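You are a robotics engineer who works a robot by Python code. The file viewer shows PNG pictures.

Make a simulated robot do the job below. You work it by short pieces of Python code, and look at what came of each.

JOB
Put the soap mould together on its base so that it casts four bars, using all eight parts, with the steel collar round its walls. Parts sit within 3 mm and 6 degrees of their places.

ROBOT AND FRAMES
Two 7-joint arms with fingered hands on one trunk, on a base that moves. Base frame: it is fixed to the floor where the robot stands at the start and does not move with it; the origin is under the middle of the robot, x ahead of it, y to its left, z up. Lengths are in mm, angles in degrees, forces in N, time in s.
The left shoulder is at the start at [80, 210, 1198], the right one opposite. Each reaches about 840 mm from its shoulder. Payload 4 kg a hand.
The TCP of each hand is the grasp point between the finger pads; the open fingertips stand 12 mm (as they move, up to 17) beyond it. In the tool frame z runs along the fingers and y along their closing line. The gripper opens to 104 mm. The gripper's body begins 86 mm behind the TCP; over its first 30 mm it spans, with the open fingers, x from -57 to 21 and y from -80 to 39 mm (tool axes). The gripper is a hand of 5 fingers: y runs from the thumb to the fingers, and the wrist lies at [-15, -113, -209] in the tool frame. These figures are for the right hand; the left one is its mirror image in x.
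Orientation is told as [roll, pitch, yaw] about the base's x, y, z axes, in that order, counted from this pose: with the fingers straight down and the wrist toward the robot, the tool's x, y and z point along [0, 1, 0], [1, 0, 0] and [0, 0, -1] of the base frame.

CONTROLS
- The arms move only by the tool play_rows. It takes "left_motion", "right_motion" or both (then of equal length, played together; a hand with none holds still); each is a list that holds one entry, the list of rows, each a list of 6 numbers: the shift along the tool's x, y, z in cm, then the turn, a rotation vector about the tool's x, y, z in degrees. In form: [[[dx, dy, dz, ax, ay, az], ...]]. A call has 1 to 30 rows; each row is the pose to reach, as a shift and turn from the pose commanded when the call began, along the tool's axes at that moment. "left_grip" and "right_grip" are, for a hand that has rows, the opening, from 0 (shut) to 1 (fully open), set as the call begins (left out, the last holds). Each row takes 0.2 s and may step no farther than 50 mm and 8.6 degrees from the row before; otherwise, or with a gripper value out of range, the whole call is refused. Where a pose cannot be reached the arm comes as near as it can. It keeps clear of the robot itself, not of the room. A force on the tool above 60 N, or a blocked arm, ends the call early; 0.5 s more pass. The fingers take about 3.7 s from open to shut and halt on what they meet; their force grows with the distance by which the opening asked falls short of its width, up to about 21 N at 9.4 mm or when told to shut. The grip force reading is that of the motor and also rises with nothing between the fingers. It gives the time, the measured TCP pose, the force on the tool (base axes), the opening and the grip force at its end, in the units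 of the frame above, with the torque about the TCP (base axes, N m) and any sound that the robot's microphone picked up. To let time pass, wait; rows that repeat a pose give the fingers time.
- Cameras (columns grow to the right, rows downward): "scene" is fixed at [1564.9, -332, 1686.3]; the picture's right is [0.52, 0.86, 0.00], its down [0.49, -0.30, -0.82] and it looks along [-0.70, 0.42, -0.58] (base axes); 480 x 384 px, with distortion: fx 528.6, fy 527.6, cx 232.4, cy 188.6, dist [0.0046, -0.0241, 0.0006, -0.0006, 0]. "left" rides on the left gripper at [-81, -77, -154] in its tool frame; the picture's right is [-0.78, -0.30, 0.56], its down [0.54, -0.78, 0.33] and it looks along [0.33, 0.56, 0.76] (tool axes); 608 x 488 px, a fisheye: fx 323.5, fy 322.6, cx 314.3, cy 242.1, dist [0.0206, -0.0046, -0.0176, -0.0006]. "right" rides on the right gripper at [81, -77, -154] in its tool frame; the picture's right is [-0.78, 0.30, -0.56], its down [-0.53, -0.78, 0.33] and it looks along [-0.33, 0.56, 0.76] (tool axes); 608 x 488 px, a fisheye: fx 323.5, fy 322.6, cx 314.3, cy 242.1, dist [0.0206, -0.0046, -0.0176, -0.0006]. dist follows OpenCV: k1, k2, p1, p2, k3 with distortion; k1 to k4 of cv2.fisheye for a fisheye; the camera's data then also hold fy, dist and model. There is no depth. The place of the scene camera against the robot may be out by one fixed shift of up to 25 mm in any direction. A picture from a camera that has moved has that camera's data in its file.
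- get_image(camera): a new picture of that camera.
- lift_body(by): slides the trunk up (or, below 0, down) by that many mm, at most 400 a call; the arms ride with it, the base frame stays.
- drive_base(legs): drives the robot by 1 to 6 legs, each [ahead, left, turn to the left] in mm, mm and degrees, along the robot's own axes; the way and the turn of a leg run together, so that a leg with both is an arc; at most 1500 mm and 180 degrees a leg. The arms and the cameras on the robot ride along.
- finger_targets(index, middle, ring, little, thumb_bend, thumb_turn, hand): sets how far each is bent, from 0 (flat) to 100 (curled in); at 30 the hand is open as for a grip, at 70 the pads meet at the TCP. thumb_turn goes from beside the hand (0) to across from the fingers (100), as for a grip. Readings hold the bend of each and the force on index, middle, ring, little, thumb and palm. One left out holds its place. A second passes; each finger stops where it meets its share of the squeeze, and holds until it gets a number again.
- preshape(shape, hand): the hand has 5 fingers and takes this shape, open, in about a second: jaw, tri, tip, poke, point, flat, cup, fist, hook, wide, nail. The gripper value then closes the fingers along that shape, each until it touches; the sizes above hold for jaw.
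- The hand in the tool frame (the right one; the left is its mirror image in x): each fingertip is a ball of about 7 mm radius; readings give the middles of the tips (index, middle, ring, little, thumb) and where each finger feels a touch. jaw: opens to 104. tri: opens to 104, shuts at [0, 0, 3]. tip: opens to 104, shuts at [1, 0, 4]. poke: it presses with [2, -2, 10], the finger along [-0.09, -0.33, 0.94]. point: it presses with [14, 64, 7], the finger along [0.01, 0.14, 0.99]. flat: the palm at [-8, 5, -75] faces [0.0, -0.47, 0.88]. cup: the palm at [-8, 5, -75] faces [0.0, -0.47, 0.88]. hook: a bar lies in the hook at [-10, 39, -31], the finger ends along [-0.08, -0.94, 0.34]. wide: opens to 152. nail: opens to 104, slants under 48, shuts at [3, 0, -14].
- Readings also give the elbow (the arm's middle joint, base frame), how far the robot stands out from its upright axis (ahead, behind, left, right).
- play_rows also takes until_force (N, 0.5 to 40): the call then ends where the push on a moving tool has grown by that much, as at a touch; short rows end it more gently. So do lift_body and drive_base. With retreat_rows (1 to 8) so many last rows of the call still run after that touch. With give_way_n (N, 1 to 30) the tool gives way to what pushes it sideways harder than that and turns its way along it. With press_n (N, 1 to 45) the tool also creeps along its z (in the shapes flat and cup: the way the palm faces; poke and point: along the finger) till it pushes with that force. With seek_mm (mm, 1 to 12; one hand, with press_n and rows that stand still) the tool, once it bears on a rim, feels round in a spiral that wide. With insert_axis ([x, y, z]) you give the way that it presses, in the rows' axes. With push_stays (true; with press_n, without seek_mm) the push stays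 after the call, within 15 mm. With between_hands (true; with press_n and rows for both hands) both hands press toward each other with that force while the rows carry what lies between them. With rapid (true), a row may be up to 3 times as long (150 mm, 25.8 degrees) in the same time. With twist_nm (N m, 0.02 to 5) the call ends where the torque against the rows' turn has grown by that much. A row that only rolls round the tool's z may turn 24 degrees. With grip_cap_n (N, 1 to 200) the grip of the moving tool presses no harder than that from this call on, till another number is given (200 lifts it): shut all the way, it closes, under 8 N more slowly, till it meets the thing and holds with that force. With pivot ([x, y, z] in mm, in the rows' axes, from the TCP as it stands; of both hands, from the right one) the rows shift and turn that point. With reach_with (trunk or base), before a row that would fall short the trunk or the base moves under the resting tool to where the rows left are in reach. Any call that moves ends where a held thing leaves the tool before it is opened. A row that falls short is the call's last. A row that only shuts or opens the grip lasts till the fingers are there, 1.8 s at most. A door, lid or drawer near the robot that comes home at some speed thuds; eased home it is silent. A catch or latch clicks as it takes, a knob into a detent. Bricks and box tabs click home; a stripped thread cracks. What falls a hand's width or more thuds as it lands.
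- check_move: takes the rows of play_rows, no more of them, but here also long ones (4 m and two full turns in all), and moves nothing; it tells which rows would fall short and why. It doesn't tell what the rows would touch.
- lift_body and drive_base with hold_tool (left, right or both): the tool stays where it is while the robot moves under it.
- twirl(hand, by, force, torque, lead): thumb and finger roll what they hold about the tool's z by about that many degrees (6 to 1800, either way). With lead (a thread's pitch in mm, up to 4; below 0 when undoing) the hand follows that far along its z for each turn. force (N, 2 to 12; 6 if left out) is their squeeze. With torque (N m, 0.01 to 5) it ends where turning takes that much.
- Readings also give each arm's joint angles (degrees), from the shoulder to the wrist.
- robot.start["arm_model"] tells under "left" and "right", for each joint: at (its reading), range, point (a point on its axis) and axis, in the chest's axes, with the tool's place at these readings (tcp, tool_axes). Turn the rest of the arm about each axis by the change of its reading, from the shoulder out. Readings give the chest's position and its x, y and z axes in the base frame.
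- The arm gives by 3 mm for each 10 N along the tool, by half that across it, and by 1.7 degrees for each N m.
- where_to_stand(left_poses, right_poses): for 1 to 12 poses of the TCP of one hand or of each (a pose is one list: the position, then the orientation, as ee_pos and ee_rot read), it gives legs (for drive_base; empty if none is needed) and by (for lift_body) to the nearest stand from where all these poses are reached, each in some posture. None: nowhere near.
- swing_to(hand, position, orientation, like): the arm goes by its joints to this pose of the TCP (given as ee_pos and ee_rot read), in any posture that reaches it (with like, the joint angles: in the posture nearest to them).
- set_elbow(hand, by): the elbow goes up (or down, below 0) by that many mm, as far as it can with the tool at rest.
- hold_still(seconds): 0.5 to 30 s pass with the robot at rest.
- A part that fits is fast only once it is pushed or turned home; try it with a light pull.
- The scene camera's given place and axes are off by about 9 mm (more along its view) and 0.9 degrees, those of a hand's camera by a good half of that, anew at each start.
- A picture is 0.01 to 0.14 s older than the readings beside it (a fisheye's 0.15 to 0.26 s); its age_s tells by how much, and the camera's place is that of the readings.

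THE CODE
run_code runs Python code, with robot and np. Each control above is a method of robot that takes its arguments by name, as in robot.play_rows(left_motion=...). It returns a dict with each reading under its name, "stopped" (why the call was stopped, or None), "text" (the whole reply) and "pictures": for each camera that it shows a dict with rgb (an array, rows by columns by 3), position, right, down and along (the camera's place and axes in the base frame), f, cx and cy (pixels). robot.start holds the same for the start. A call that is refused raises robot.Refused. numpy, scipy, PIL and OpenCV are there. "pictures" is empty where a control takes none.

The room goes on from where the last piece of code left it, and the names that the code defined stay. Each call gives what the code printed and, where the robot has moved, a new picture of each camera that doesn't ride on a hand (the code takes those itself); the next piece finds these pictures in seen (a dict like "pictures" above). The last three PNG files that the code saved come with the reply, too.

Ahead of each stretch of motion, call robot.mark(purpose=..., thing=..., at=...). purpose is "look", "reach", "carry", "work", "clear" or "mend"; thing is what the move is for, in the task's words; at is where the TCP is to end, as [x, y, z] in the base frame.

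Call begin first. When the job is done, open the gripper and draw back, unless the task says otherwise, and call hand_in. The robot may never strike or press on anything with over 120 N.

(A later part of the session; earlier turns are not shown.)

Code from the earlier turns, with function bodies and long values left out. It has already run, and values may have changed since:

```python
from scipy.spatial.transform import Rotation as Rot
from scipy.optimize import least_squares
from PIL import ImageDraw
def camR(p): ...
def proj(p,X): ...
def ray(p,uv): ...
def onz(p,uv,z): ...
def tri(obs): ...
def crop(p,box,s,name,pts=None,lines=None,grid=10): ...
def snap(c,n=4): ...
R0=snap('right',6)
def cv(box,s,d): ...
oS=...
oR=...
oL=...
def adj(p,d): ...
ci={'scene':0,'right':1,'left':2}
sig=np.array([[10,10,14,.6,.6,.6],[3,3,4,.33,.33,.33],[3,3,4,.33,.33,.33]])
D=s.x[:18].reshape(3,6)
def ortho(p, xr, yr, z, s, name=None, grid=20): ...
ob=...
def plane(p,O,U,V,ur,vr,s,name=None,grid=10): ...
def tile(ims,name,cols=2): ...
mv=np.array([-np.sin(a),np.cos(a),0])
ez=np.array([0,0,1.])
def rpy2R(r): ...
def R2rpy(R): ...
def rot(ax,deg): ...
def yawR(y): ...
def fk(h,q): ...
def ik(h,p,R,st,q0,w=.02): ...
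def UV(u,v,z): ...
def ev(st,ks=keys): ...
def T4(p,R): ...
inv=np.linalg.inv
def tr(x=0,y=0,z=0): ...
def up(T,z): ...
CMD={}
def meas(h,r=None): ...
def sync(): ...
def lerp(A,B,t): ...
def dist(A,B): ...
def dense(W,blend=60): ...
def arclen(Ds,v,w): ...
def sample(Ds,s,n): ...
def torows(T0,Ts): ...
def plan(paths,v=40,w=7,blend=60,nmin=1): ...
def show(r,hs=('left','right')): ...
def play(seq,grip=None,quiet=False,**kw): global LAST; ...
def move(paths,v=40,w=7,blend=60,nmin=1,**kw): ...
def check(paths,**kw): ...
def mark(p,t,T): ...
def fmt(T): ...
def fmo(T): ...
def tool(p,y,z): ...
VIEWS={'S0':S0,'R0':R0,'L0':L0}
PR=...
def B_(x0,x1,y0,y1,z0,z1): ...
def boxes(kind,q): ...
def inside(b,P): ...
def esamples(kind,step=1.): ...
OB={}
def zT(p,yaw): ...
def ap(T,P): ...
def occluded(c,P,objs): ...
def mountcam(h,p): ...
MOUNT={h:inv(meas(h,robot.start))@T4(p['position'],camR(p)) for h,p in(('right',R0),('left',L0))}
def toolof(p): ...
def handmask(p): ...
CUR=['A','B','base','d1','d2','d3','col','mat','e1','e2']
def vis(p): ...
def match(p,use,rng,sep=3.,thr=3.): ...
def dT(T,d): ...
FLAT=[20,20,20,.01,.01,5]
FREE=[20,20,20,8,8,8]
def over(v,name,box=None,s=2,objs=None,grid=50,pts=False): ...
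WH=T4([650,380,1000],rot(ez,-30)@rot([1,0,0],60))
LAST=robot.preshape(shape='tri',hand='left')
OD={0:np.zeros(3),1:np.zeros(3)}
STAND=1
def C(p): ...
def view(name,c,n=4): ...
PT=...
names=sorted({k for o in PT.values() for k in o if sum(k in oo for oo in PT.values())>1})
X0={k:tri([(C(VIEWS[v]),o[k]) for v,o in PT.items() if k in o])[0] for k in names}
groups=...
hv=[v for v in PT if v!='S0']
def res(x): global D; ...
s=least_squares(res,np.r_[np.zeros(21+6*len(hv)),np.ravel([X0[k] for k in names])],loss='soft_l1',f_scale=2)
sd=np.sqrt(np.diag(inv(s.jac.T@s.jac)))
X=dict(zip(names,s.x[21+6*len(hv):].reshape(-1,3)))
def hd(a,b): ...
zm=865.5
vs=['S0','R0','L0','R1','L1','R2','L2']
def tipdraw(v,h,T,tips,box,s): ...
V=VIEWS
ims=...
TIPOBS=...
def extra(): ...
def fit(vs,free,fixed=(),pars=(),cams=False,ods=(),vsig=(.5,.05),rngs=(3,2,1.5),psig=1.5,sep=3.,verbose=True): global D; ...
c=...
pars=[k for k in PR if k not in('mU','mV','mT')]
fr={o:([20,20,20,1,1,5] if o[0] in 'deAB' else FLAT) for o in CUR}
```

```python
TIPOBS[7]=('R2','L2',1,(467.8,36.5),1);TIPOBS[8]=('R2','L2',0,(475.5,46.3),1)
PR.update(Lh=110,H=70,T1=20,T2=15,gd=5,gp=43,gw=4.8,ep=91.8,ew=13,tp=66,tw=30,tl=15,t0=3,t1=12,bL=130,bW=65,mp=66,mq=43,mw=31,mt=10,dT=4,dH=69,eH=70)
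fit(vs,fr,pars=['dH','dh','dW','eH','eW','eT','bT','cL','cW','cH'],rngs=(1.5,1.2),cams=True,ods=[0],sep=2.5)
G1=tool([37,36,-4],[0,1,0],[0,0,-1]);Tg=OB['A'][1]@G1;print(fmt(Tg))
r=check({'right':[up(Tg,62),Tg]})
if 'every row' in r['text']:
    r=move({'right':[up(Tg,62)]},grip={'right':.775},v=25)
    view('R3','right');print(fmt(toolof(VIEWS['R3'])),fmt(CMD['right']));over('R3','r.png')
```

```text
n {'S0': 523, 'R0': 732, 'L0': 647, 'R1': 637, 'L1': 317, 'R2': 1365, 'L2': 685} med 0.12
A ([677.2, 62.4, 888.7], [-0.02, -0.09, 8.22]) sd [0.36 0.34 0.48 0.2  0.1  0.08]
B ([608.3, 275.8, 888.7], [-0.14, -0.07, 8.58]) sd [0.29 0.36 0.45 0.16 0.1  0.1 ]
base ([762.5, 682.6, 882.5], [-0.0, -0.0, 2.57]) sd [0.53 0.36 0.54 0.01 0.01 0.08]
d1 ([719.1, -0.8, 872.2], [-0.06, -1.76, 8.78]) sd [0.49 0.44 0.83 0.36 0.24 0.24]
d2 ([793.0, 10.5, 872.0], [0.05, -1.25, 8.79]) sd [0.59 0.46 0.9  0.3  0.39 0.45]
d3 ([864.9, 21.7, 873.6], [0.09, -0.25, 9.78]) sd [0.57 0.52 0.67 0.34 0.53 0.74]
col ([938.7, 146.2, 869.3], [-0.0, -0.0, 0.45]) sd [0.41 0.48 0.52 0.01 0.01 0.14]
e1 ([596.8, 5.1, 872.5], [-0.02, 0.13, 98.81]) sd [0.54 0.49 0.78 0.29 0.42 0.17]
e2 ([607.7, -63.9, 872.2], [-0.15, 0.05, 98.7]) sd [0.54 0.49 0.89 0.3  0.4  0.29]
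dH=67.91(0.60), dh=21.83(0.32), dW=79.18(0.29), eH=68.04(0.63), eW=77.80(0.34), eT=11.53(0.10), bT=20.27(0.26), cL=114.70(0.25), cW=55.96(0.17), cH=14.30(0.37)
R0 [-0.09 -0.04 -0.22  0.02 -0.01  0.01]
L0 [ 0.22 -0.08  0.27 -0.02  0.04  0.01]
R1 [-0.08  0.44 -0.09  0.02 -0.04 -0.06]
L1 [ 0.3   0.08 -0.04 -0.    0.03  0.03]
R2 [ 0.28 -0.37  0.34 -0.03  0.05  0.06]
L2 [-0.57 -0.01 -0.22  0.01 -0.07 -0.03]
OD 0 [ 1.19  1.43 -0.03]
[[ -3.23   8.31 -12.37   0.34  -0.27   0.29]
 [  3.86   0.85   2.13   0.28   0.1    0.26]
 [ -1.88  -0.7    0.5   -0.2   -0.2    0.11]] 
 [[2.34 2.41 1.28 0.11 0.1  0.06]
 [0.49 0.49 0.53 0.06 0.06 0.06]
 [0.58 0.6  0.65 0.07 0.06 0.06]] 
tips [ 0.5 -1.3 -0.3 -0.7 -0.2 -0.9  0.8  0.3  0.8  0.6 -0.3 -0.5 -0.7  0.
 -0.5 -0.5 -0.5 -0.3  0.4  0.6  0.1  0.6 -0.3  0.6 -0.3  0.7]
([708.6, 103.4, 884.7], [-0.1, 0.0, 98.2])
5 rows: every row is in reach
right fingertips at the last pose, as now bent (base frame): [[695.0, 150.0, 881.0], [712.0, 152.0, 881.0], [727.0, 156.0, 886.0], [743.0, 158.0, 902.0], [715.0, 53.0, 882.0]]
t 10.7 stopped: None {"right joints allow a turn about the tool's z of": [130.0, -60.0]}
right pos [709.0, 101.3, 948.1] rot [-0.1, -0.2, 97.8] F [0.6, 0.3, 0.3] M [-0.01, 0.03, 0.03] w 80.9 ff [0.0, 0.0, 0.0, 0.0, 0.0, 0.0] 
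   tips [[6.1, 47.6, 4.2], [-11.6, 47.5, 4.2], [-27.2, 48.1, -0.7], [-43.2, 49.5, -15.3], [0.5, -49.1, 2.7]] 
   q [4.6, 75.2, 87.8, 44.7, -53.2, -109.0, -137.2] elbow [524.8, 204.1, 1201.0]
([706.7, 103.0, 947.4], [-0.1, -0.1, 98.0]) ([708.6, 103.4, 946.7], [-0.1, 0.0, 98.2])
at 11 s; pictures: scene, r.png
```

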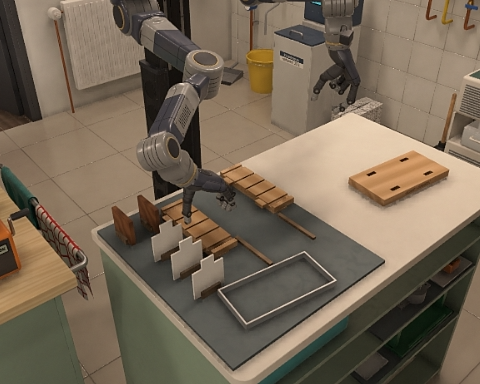

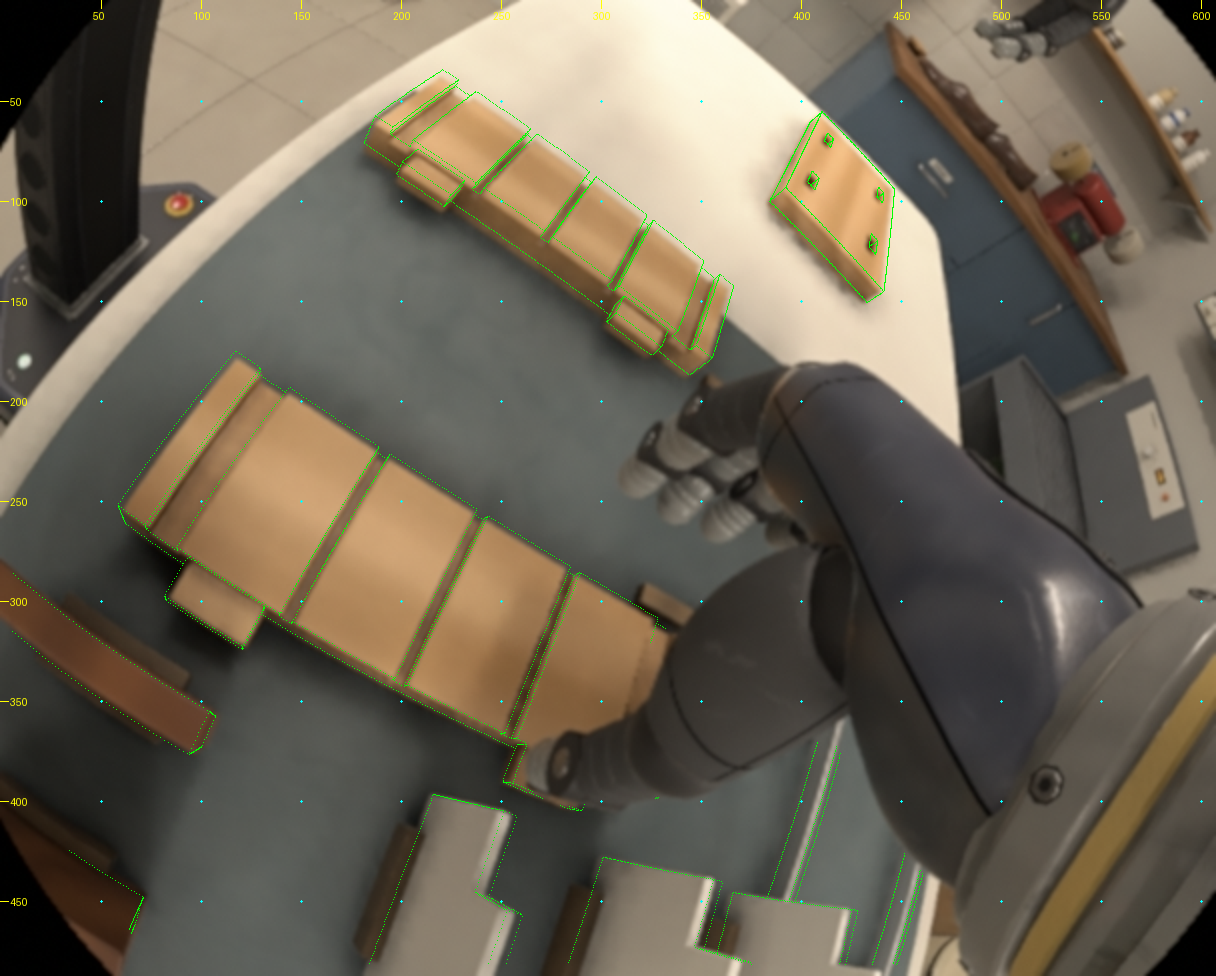

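```python
def TM(h): d=D[ci[h]];return MOUNT[h]@T4(d[:3],Rot.from_rotvec(np.radians(d[3:])).as_matrix())
def tt(v):
    p=VIEWS[v];q=C(p);return T4(q['position'],camR(q))@inv(TM(p['cam']))
def extra():
    return np.concatenate([(proj(C(VIEWS[v]),ap(tt(w),np.array(VIEWS[w]['tips'][i])))[0]-uv)/s for v,w,i,uv,s in TIPOBS])
fit.__defaults__=((),(),False,(),(.8,.07),(3,2,1.5),1.5,2.5,True)
fit(['R3'],{},fixed=CUR,verbose=False);vs.append('R3')
fit(vs,fr,pars=['dH','dh','dW','eH','eW','eT','bT','cL','cW','cH'],rngs=(1.5,1.2),cams=True,ods=[0])
for v in('R1','R2','R3'): print(v,fmt(tt(v)))
off=tt('R3')[:3,3]-CMD['right'][:3,3];print('off',off)
Tg=OB['A'][1]@G1;CMD['right'][:3,3]+=off
r=move({'right':[Tg]},v=12,until_force=6)
if not r['stopped']:
    r=play({'right':[Tg]*2},grip={'right':0})
    r=play({'right':[Tg]*2}) if sum(r['right_finger forces'])<20 else r
view('R4','right');over('R4','r.png');print(r['text'])
```

```text
n {'S0': 528, 'R0': 728, 'L0': 651, 'R1': 641, 'L1': 318, 'R2': 1366, 'L2': 687, 'R3': 1303} med 0.12
A ([677.3, 63.0, 887.9], [0.1, -0.14, 8.17]) sd [0.61 0.52 0.58 0.15 0.09 0.09]
B ([608.5, 276.6, 888.0], [-0.06, -0.09, 8.56]) sd [0.49 0.53 0.57 0.12 0.09 0.11]
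base ([762.7, 683.5, 882.4], [-0.01, -0.0, 2.55]) sd [0.71 0.51 0.65 0.01 0.01 0.1 ]
d1 ([719.1, -0.3, 871.6], [-0.01, -1.7, 8.78]) sd [0.71 0.56 0.88 0.27 0.2  0.2 ]
d2 ([793.2, 11.0, 871.3], [0.03, -1.25, 8.67]) sd [0.76 0.59 0.9  0.23 0.35 0.39]
d3 ([865.2, 22.3, 872.8], [0.2, -0.48, 9.22]) sd [0.76 0.63 0.76 0.29 0.5  0.7 ]
col ([939.0, 146.9, 868.7], [-0.0, -0.0, 0.43]) sd [0.6  0.67 0.65 0.01 0.01 0.14]
e1 ([596.9, 5.9, 872.5], [-0.07, -0.03, 98.71]) sd [0.73 0.64 0.84 0.28 0.32 0.15]
e2 ([607.8, -63.5, 872.5], [-0.16, 0.29, 98.66]) sd [0.78 0.65 0.95 0.31 0.4  0.3 ]
dH=67.81(0.52), dh=21.79(0.23), dW=79.07(0.27), eH=67.25(0.62), eW=77.91(0.27), eT=11.51(0.07), bT=20.46(0.23), cL=114.69(0.25), cW=55.96(0.16), cH=14.10(0.30)
R0 [-0.86  0.33  0.51 -0.   -0.02 -0.01]
L0 [ 0.38 -0.16  0.5  -0.03  0.05  0.01]
R1 [-0.7   1.02  0.32  0.02 -0.06 -0.07]
L1 [ 0.38  0.15 -0.09 -0.01  0.03  0.04]
R2 [-0.24  0.22  1.4  -0.06  0.09  0.03]
L2 [-0.34 -0.47 -0.53  0.04 -0.08 -0.06]
R3 [ 1.87 -0.66 -2.85  0.03 -0.01  0.08]
OD 0 [ 0.81  1.5  -0.05]
[[ -2.98   9.95 -11.65   0.39  -0.25   0.27]
 [  4.19   0.36   1.84   0.33   0.1    0.32]
 [ -2.6   -0.55   1.16  -0.18  -0.2    0.12]] 
 [[2.54 2.46 1.36 0.11 0.11 0.07]
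 [0.4  0.41 0.59 0.07 0.06 0.07]
 [0.46 0.49 0.66 0.09 0.07 0.08]] 
tips [ 0.7 -0.6 -0.2 -0.  -0.1 -0.2  0.9  0.4  0.7  0.4 -0.5 -0.6 -0.6  0.1
 -0.  -0.9 -0.  -0.7  0.4  1.   1.1  0.3  0.6  0.4  0.3  0.9]
R1 ([680.9, 385.2, 1205.7], [-0.2, 0.2, 8.4])
R2 ([702.9, 101.2, 999.2], [-0.2, -0.1, 97.9])
R3 ([706.8, 102.5, 950.8], [-0.1, -0.2, 97.9])
off [-1.86729181 -0.80705657  4.05406413]
t 13.8 stopped: None {'right_touch': [None, [-7.8, 48.0, 12.0], None, None, None], "right joints allow a turn about the tool's z of": [140.0, -30.0]}
right pos [710.2, 104.5, 880.1] rot [-0.1, -0.2, 97.8] F [0.1, 0.0, 0.6] M [0.01, 0.01, -0.01] w 80.9 ff [0.0, 0.8, 0.0, 0.1, 0.1, 0.0] 
   tips [[6.1, 47.6, 4.2], [-11.6, 47.5, 4.2], [-27.2, 48.1, -0.7], [-43.2, 49.5, -15.3], [0.5, -49.1, 2.7]] 
   q [8.6, 68.9, 88.1, 35.3, -50.0, -100.9, -136.3] elbow [515.2, 184.0, 1172.2]
t 15.5 stopped: None {'left_mean force': [-0.07, -0.14, -0.03], 'right_mean force': [0.08, -0.03, 0.29], 'right_touch': [[6.2, 34.0, 3.8], [-11.1, 33.4, 4.2], [-28.4, 33.2, -0.8], [-41.7, 33.6, -9.8], [0.8, -36.3, 2.6]], "right joints allow a turn about the tool's z of": [140.0, -30.0]}
right pos [710.3, 104.2, 880.3] rot [-0.2, -0.2, 97.9] F [0.0, 0.6, 0.4] M [0.03, -0.04, 0.05] w 62.8 ff [11.5, 5.5, 2.4, 2.2, 20.8, 0.0] 
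   tips [[6.4, 37.7, 3.7], [-10.3, 39.3, 4.4], [-28.0, 38.9, 0.6], [-42.1, 36.6, -11.9], [0.8, -41.5, 3.3]] 
   q [8.6, 68.9, 88.1, 35.3, -50.0, -100.9, -136.5] elbow [515.2, 184.0, 1172.2]
time: 15.5
left_ee_pos: [690.0, 450.8, 1127.7]
left_ee_rot: [0.0, 30.1, 60.0]
left_wrist_force: [-1.3, 0.1, 0.2]
left_mean force: [-0.07, -0.14, -0.03]
left_torque: [-0.02, 0.02, 0.0]
left_gripper_width: 47.0
left_finger_force: 0.1
left_shape: tri
left_bend: [52.0, 52.0, 95.0, 96.0, 52.0, 100.0]
left_finger forces: [0.1, 0.1, 0.0, 0.1, 0.0, 0.0]
left_fingertips: [[-8.9, 30.0, 4.4], [9.1, 30.8, 3.9], [24.8, -7.8, -54.5], [37.3, -7.9, -61.5], [0.3, -30.6, 3.4]]
left_joint angles: [5.2, 97.7, -83.3, 52.5, 85.0, -100.9, 98.3]
left_elbow: [459.8, 668.9, 1313.9]
right_ee_pos: [710.3, 104.2, 880.3]
right_ee_rot: [-0.2, -0.2, 97.9]
right_wrist_force: [0.0, 0.6, 0.4]
right_mean force: [0.08, -0.03, 0.29]
right_torque: [0.03, -0.04, 0.05]
right_gripper_width: 62.8
right_finger_force: 20.9
right_shape: jaw
right_bend: [46.0, 46.0, 46.0, 49.0, 47.0, 99.0]
right_finger forces: [11.5, 5.5, 2.4, 2.2, 20.8, 0.0]
right_fingertips: [[6.4, 37.7, 3.7], [-10.3, 39.3, 4.4], [-28.0, 38.9, 0.6], [-42.1, 36.6, -11.9], [0.8, -41.5, 3.3]]
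right_touch: [[6.2, 34.0, 3.8], [-11.1, 33.4, 4.2], [-28.4, 33.2, -0.8], [-41.7, 33.6, -9.8], [0.8, -36.3, 2.6]]
right_joint angles: [8.6, 68.9, 88.1, 35.3, -50.0, -100.9, -136.5]
right_elbow: [515.2, 184.0, 1172.2]
right joints allow a turn about the tool's z of: [140.0, -30.0]
trunk travel left (down, up): [-653.0, 187.0]
robot x, y, heading: [130.5, 362.0, 8.5]
stands out: [635.0, 270.0, 324.0, 514.0]
chest position: [132.0, 359.5, 1278.6]
chest axes: [[0.9893, 0.146, -0.0035], [-0.146, 0.9893, 0.0007], [0.0036, -0.0002, 1.0]]
at 15 s; pictures: scene, r.png
```

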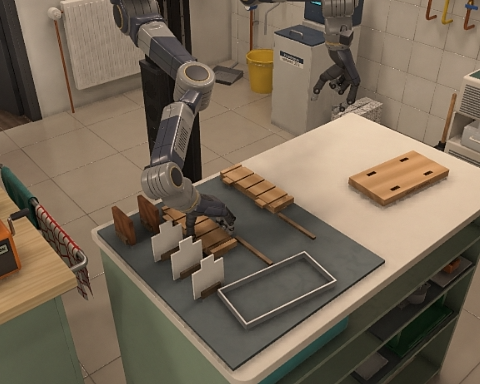

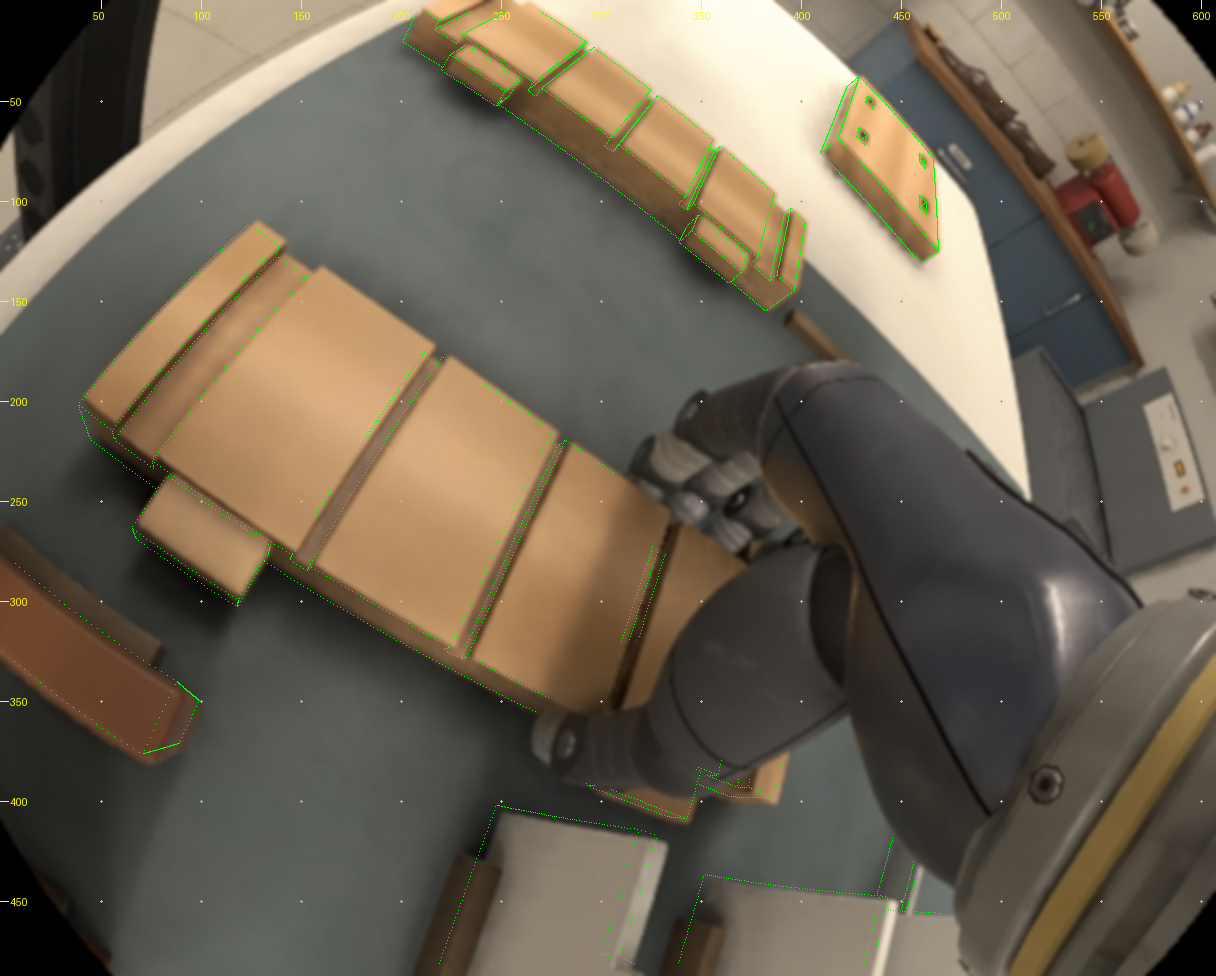

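```python
vs.remove('R3')
OB['A0']=['wall',OB['A'][1].copy()]
for v in VIEWS:
    if v!='R4': VIEWS[v]['objs']=[('A0' if o=='A' else o) for o in VIEWS[v]['objs']]
fr['A0']=fr.pop('A')
fit(vs,fr,pars=['dH','dh','dW','eH','eW','eT','bT','cL','cW','cH'],rngs=(1.2,),cams=True,ods=[0],verbose=False)
fit(['R4'],{'A':FREE},fixed=[o for o in CUR if o!='A'],rngs=(5,3,2,1.5))
print(fmt(tt('R4')),fmt(CMD['right']),fmt(meas('right')));print('tool in wall',fmt(inv(OB['A'][1])@tt('R4')))
def handpts(h,T,tips=None):
    tips=np.array(tips if tips is not None else LAST[h+'_fingertips']);s=np.array([1 if h=='right' else -1,1,1]);tips=tips*s;P=[]
    def cap(a,b,r0,r1,n=5):
        for t in np.linspace(0,1,n): P.append([*(np.array(a)*(1-t)+np.array(b)*t),r0*(1-t)+r1*t])
    j=[0,tips[4][1]*.85-10,-17];cap(tips[4],j,7.5,10,3);k=[2,tips[4][1]*.5-22,-50];cap(j,k,10,13);cap(k,[0,-36,-92],13,17)
    for i,kx in enumerate((13,-8,-28,-47)):
        y=tips[i][1];j=[(tips[i][0]+kx)/2,(y*.55+34) if tips[i][2]>-35 else 15,-22 if i<3 else -30];m=[tips[i][0],y+(60-y)*.2+4,tips[i][2]-7];cap(tips[i],m,7,8,2);cap(m,j,8,9,3);cap(j,[kx,25,-62],9,11)
        cap([kx,25,-66],[kx*.6-6,-35,-112],12,18)
    cap([-15,-70,-152],[-15,-113,-209],46,60);cap([81,-77,-154],[50,-85,-165],22,22,2)
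    P=np.array(P);return ap(T,P[:,:3]*s),P[:,3]
def objdist(P,r,o,T=None):
    kind,T0=OB[o];b=boxes(kind,PR);Q=ap(inv(T0 if T is None else T),P);d=np.linalg.norm(np.maximum(np.maximum(b[None,:,0]-Q[:,None],Q[:,None]-b[None,:,1]),0),axis=2).min(1);return (d-r).min()
def objpts(o,T):
    I,F,A,N=esamples(OB[o][0],8);b=boxes(OB[o][0],PR);return ap(T,b[I,0]+F*(b[I,1]-b[I,0]))
def clear(seq,held=None,skip=()):
    n=len(list(seq.values())[0]);out={}
    def rec(k,d,i):
        if d<40 and d<out.get(k,(1e9,))[0]: out[k]=(round(float(d),1),i)
    for i in range(n):
        Ts={h:(seq[h][i] if h in seq else CMD[h]) for h in CMD};HP={h:handpts(h,Ts[h]) for h in Ts}
        rec('hands',(np.linalg.norm(HP['left'][0][:,None]-HP['right'][0][None],axis=2)-HP['left'][1][:,None]-HP['right'][1][None]).min(),i)
        if held:
            h,o,G=held;P=objpts(o,Ts[h]@G);oh='left' if h=='right' else 'right';rec(oh+'-held',objdist(*HP[oh],o,Ts[h]@G),i);HP['held']=(P,np.zeros(len(P)))
        for h,(P,r) in HP.items():
            rec(h+'-table',(P[:,2]-r).min()-868,i)
            for o in CUR:
                if not(held and o==held[1]) and o not in skip: rec(h+'-'+o,objdist(P,r,o),i)
    print('clear',n,out)
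CMD['right']=lerp(tt('R4'),meas('right'),.5);GA=inv(tt('R4'))@OB['A'][1]
T1=tr(*(mv*10+ez*105))@CMD['right'];T2=WH@inv(GA);Tm=lerp(T1,T2,.25);Tm[:3,3]=lerp(T1,T2,.5)[:3,3]+[0,0,20]
path={'right':[T1,Tm,T2]};clear(plan(path,v=28,w=6),('right','A',GA));check(path,v=28,w=6)
```

```text
n {'R4': 1391} med 0.17
A ([676.5, 63.5, 888.6], [-0.1, -0.01, 7.16]) sd [0.09 0.06 0.14 0.11 0.07 0.04]
R4 [-1.38 -1.1   0.28 -0.    0.    0.1 ]
([708.9, 103.0, 880.5], [-0.2, -0.1, 97.9]) ([708.8, 103.9, 884.0], [-0.1, -0.1, 98.2]) ([710.3, 104.2, 880.3], [-0.2, -0.2, 97.9])
tool in wall ([37.1, 35.2, -8.1], [-0.2, -0.2, 90.8])
clear 19 {'right-table': (10.1, 0), 'right-d1': (9.9, 0), 'held-table': (9.4, 0), 'held-d1': (22.7, 0), 'held-d2': (27.8, 0), 'held-e1': (27.0, 0)}
19 rows: every row is in reach
right fingertips at the last pose, as now bent (base frame): [[698.0, 405.0, 1057.0], [713.0, 397.0, 1058.0], [727.0, 386.0, 1061.0], [733.0, 369.0, 1065.0], [684.0, 368.0, 989.0]]
at 15 s; pictures: scene
```

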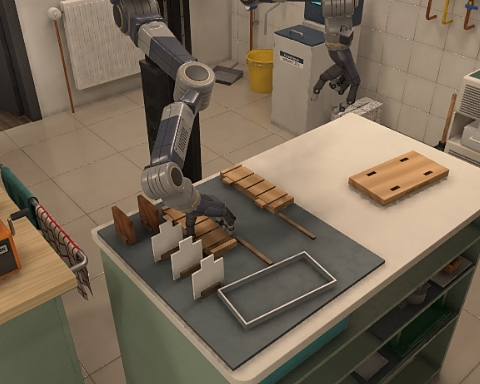

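```python
def move(paths,v=40,w=7,blend=60,nmin=1,still=1,**kw):
    seq=plan(paths,v,w,blend,nmin);return play({h:T+[T[-1]]*still for h,T in seq.items()},**kw)
mark('carry','first side wall',T2)
r=move(path,v=28,w=6)
OB['A'][1]=meas('right')@GA
view('R5','right');view('L5','left');over('R5','r.png',objs=['A']);over('L5','l.png',objs=['A','base'])
a=[robot.get_image(camera='right')['pictures']['right'] for i in range(3)];print([x['age_s'] for x in a],[np.abs(x['rgb']-VIEWS['R5']['rgb'].astype(float)).mean() for x in a])
```

```text
t 19.9 stopped: None {'right_touch': [[6.3, 33.1, 3.5], [-10.4, 33.7, 3.7], [-28.0, 33.6, -0.2], [-42.8, 34.3, -7.8], [-1.5, -37.4, 2.9]], "right joints allow a turn about the tool's z of": [80.0, -40.0]}
right pos [693.8, 383.9, 1025.7] rot [-1.7, -59.9, 61.7] F [0.0, -0.7, -2.2] M [-0.05, -0.05, 0.0] w 62.5 ff [10.4, 5.5, 3.0, 1.6, 21.7, 0.1] 
   tips [[7.2, 37.9, 3.7], [-11.4, 38.5, 3.8], [-28.0, 38.9, 0.6], [-42.7, 38.1, -12.3], [-0.7, -41.4, 2.4]] 
   q [-24.5, 83.7, 138.7, 82.4, -12.3, -110.5, -140.9] elbow [480.5, 337.9, 1262.6]
[0.237, 0.237, 0.237] [np.float64(1.6705156205061835), np.float64(11.185281178098936), np.float64(1.221664240005752)]
at 20 s; pictures: scene, r.png, l.png
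```

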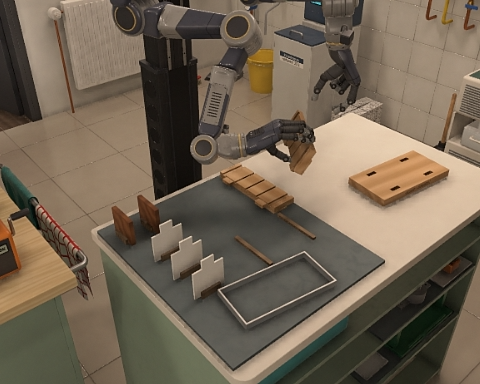

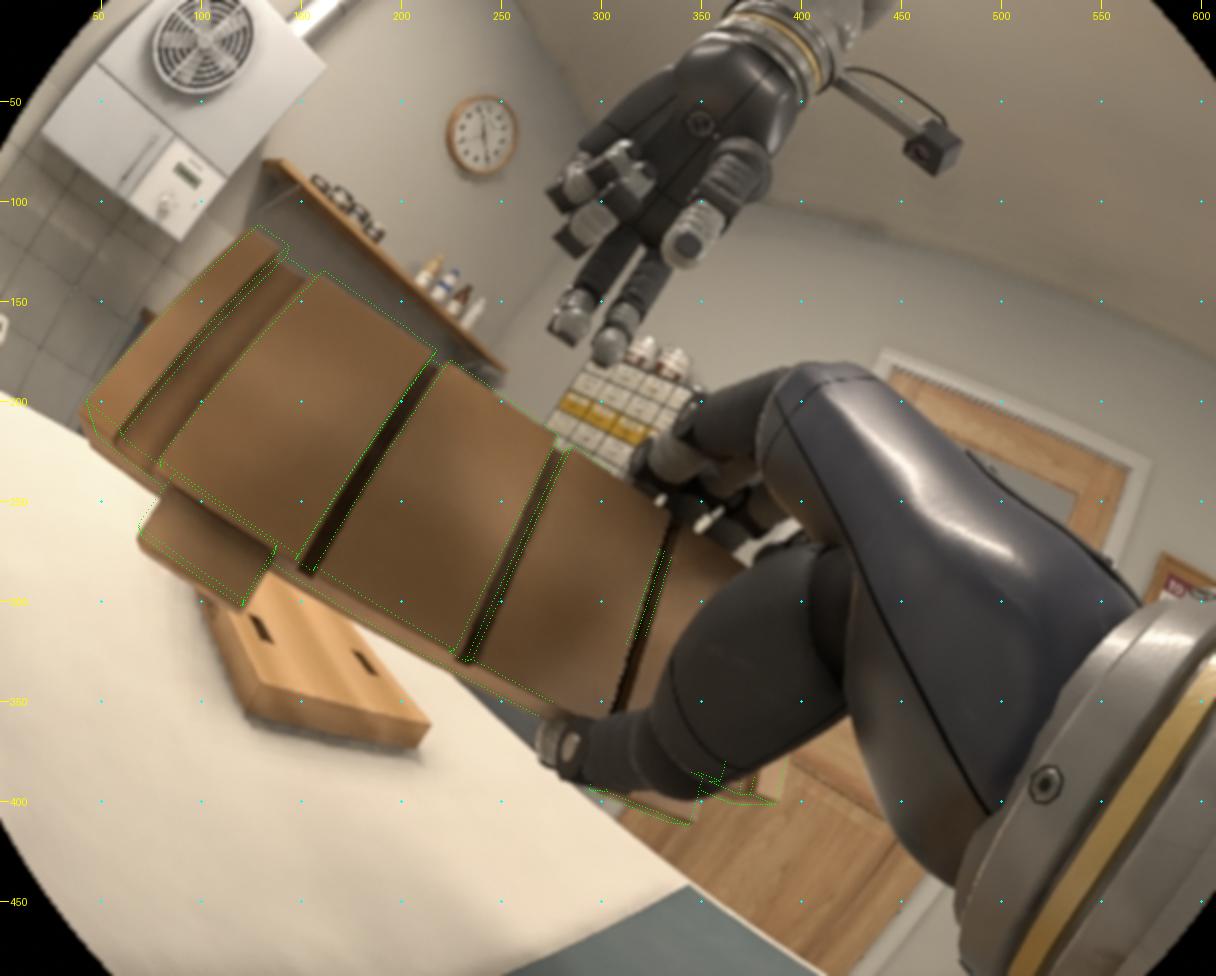

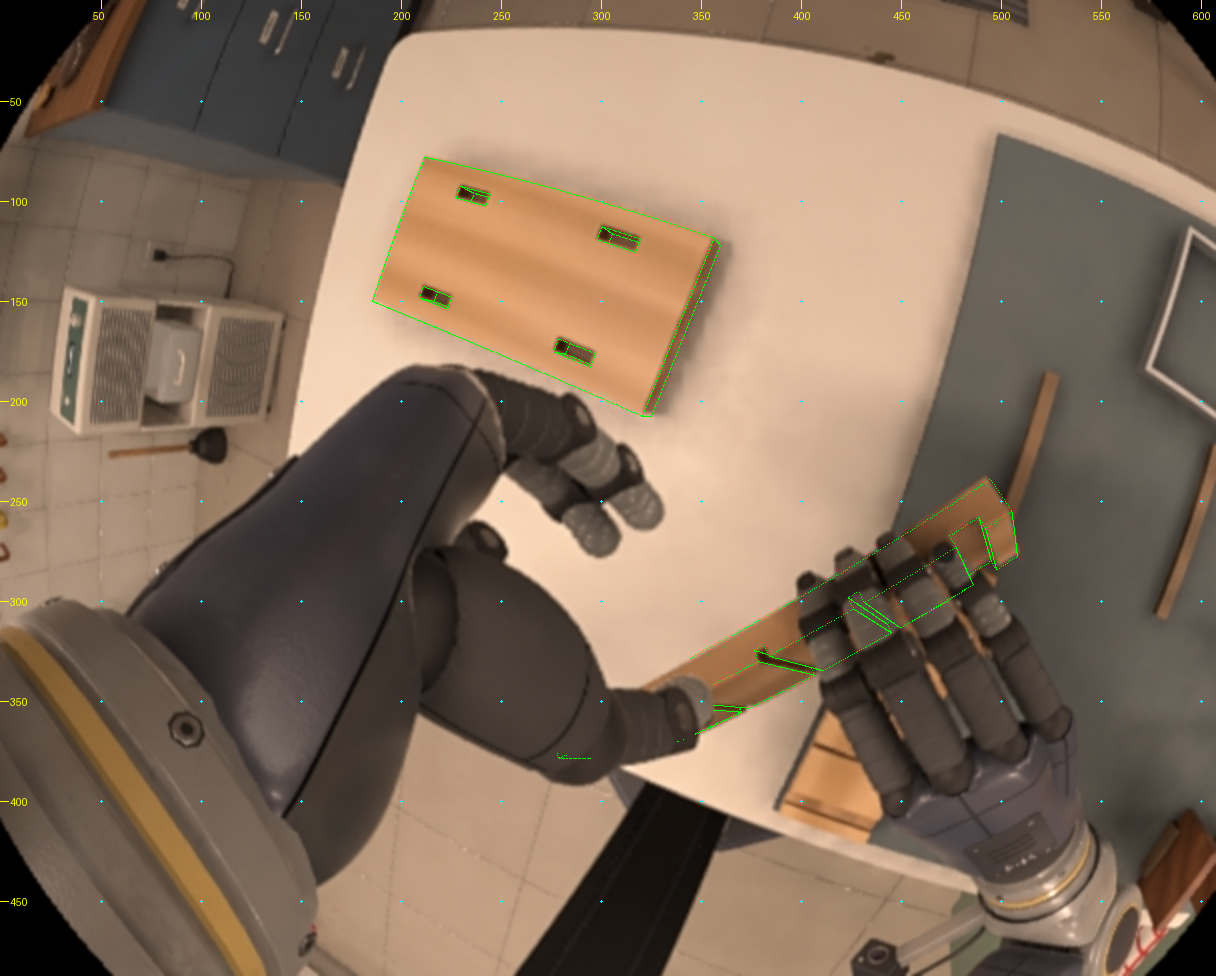

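```python
VIEWS['L5']['polys']=[[(395,280),(445,260),(480,265),(545,350),(608,488),(430,488),(435,410),(400,350)]]
fit(['R5','L5'],{'A':FREE},fixed=['base'],rngs=(4,3,2,1.5))
print(fmt(tt('L5')),fmt(tt('L2')),fmt(CMD['left']),fmt(meas('left')));print(fmt(tt('R5')),fmt(CMD['right']));print('tool in wall',fmt(inv(OB['A'][1])@tt('R5')))
for a,b in(((571,238),(340.5,91)),((560,195),(333,86)),((735,175),(323,78))):
    x,e=tri([(C(VIEWS['R5']),np.array(a)/2-.5),(C(VIEWS['S2']),b)]);print(ap(inv(tt('L5')),x).round(),e)
view('S5','scene',8);T=tt('L5')
tile([plane(C(VIEWS['S5']),ap(T,np.array([x,0,0])),T[:3,1],-T[:3,2],(-90,90),(-20,160),4) for x in(0,25)],'t.png')
over('R5','r.png',(0,0,450,420),3,objs=['A','base'])
```

```text
n {'R5': 740, 'L5': 401} med 0.22
A ([648.8, 378.9, 998.3], [59.73, -1.11, -28.86]) sd [0.26 0.26 0.29 0.11 0.09 0.08]
R5 [-0.52  0.22 -0.12  0.02 -0.06 -0.01]
L5 [ 0.35  1.48 -0.69 -0.03 -0.03  0.04]
([690.1, 453.1, 1127.1], [-0.1, 30.0, 59.9]) ([690.0, 452.2, 1126.6], [-0.0, 30.0, 59.9]) ([690.6, 454.3, 1126.6], [0.0, 30.0, 60.0]) ([689.7, 452.8, 1126.5], [0.0, 30.0, 60.2])
([692.2, 383.4, 1025.7], [-1.7, -59.8, 61.8]) ([694.4, 382.8, 1026.4], [-1.5, -60.2, 61.5])
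tool in wall ([36.3, 35.7, -8.1], [-0.5, -0.1, 89.4])
[ 30.  26. -33.] [array([-0.3,  1.3]), array([-0.1, -0.4])]
[ 46.   9. -30.] [array([-0.2,  1. ]), array([-0.1, -0.3])]
[ -2. -42. -47.] [array([ 0.1, -0.4]), array([0.1, 0.1])]
at 20 s; pictures: t.png, r.png
```

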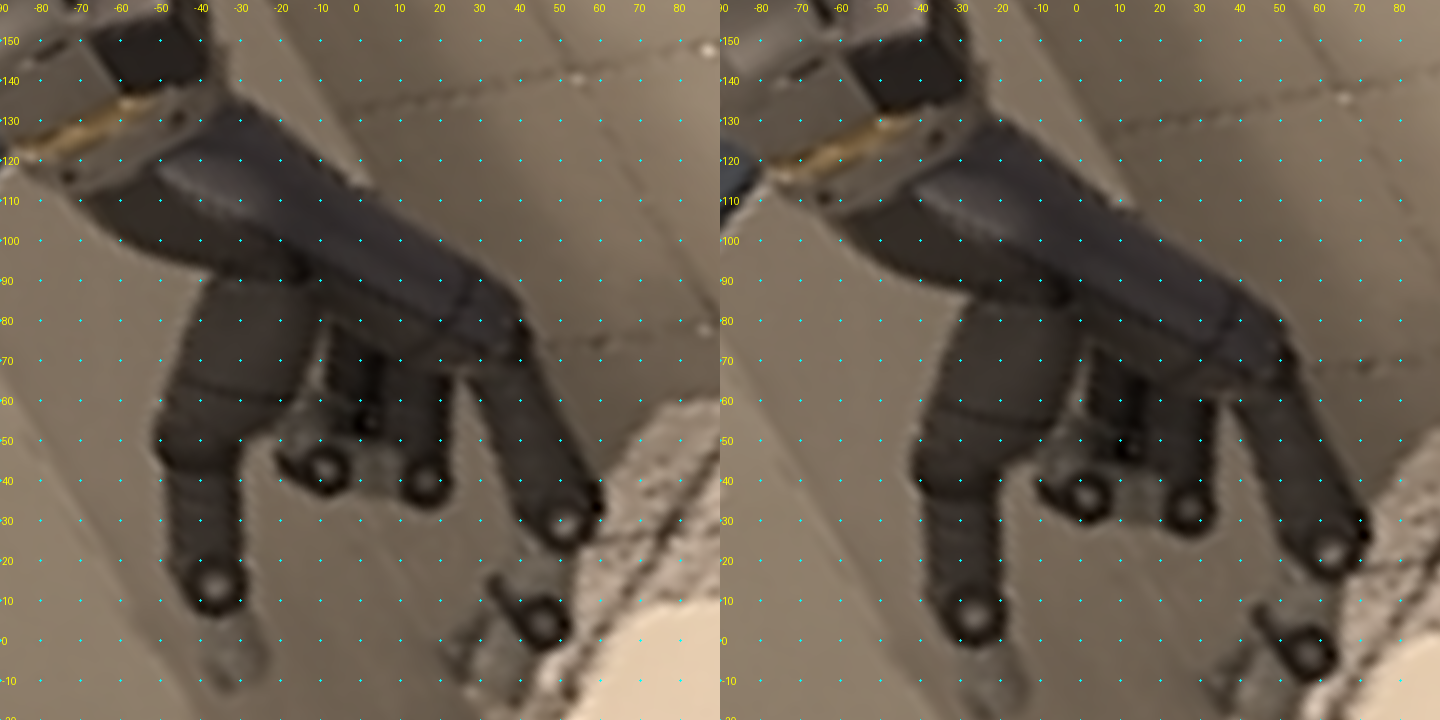

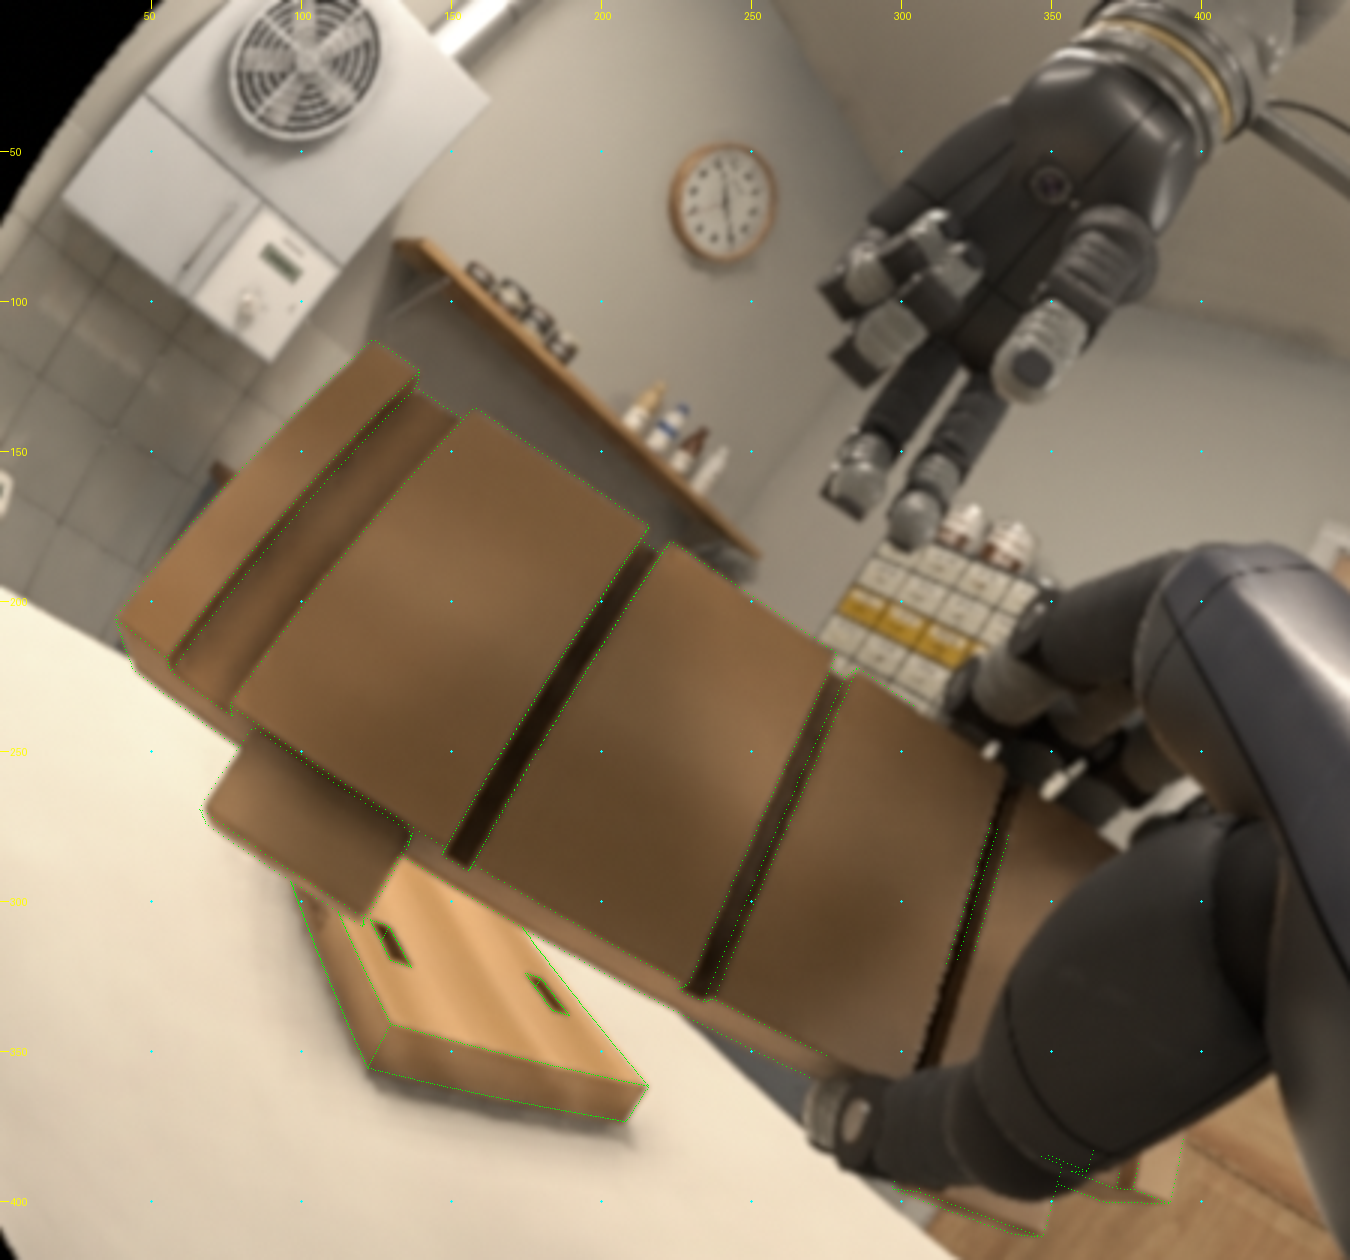

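```python
G2=tool([-2,60,-7.5],[0,0,-1],[0,-1,0]);Tl=OB['A'][1]@G2
CMD['left'][:3,3]=[690,452.4,1126.9]
path={'left':[Tl@tr(0,0,-45),Tl]};clear(plan(path,v=20));r=check(path,v=20)
mark('reach','first side wall',Tl)
r=move(path,v=20,still=0)
if not r['stopped'] and max(r['left_finger forces'])<1 and dist(meas('left'),Tl)[0]<3:
    r=play({'left':[Tl]*2},grip={'left':0});show(r,['right'])
view('R6','right');view('L6','left');over('R6','r.png',objs=['A']);over('L6','l.png',objs=['A','base'])
```

```text
clear 7 {'right-A': (-2.6, 0), 'hands': (9.7, 6), 'left-A': (5.2, 6)}
7 rows: every row is in reach
left fingertips at the last pose, as now bent (base frame): [[683.0, 429.0, 1030.0], [667.0, 439.0, 1029.0], [650.0, 445.0, 1099.0], [641.0, 453.0, 1105.0], [649.0, 388.0, 1061.0]]
t 22.3 stopped: None {'right_touch': [[6.0, 33.2, 3.3], [-10.4, 33.3, 4.3], [-28.1, 33.7, 0.4], [-42.7, 34.2, -9.2], [-0.7, -37.1, 2.9]], "left joints allow a turn about the tool's z of": [170.0, -50.0]}
left pos [662.1, 413.5, 1049.0] rot [-0.9, 30.2, 60.5] F [-0.1, -0.2, -0.5] M [0.0, 0.01, 0.0] w 47.0 ff [0.1, 0.0, 0.1, 0.0, 0.1, 0.0] 
   tips [[-8.9, 30.0, 4.4], [9.1, 30.8, 3.9], [24.8, -7.8, -54.5], [37.3, -7.9, -61.5], [0.3, -30.6, 3.4]] 
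   q [4.6, 89.4, -86.7, 61.8, 81.1, -93.9, 109.5] elbow [461.6, 666.9, 1275.0]
at 22 s; pictures: scene, r.png, l.png
```

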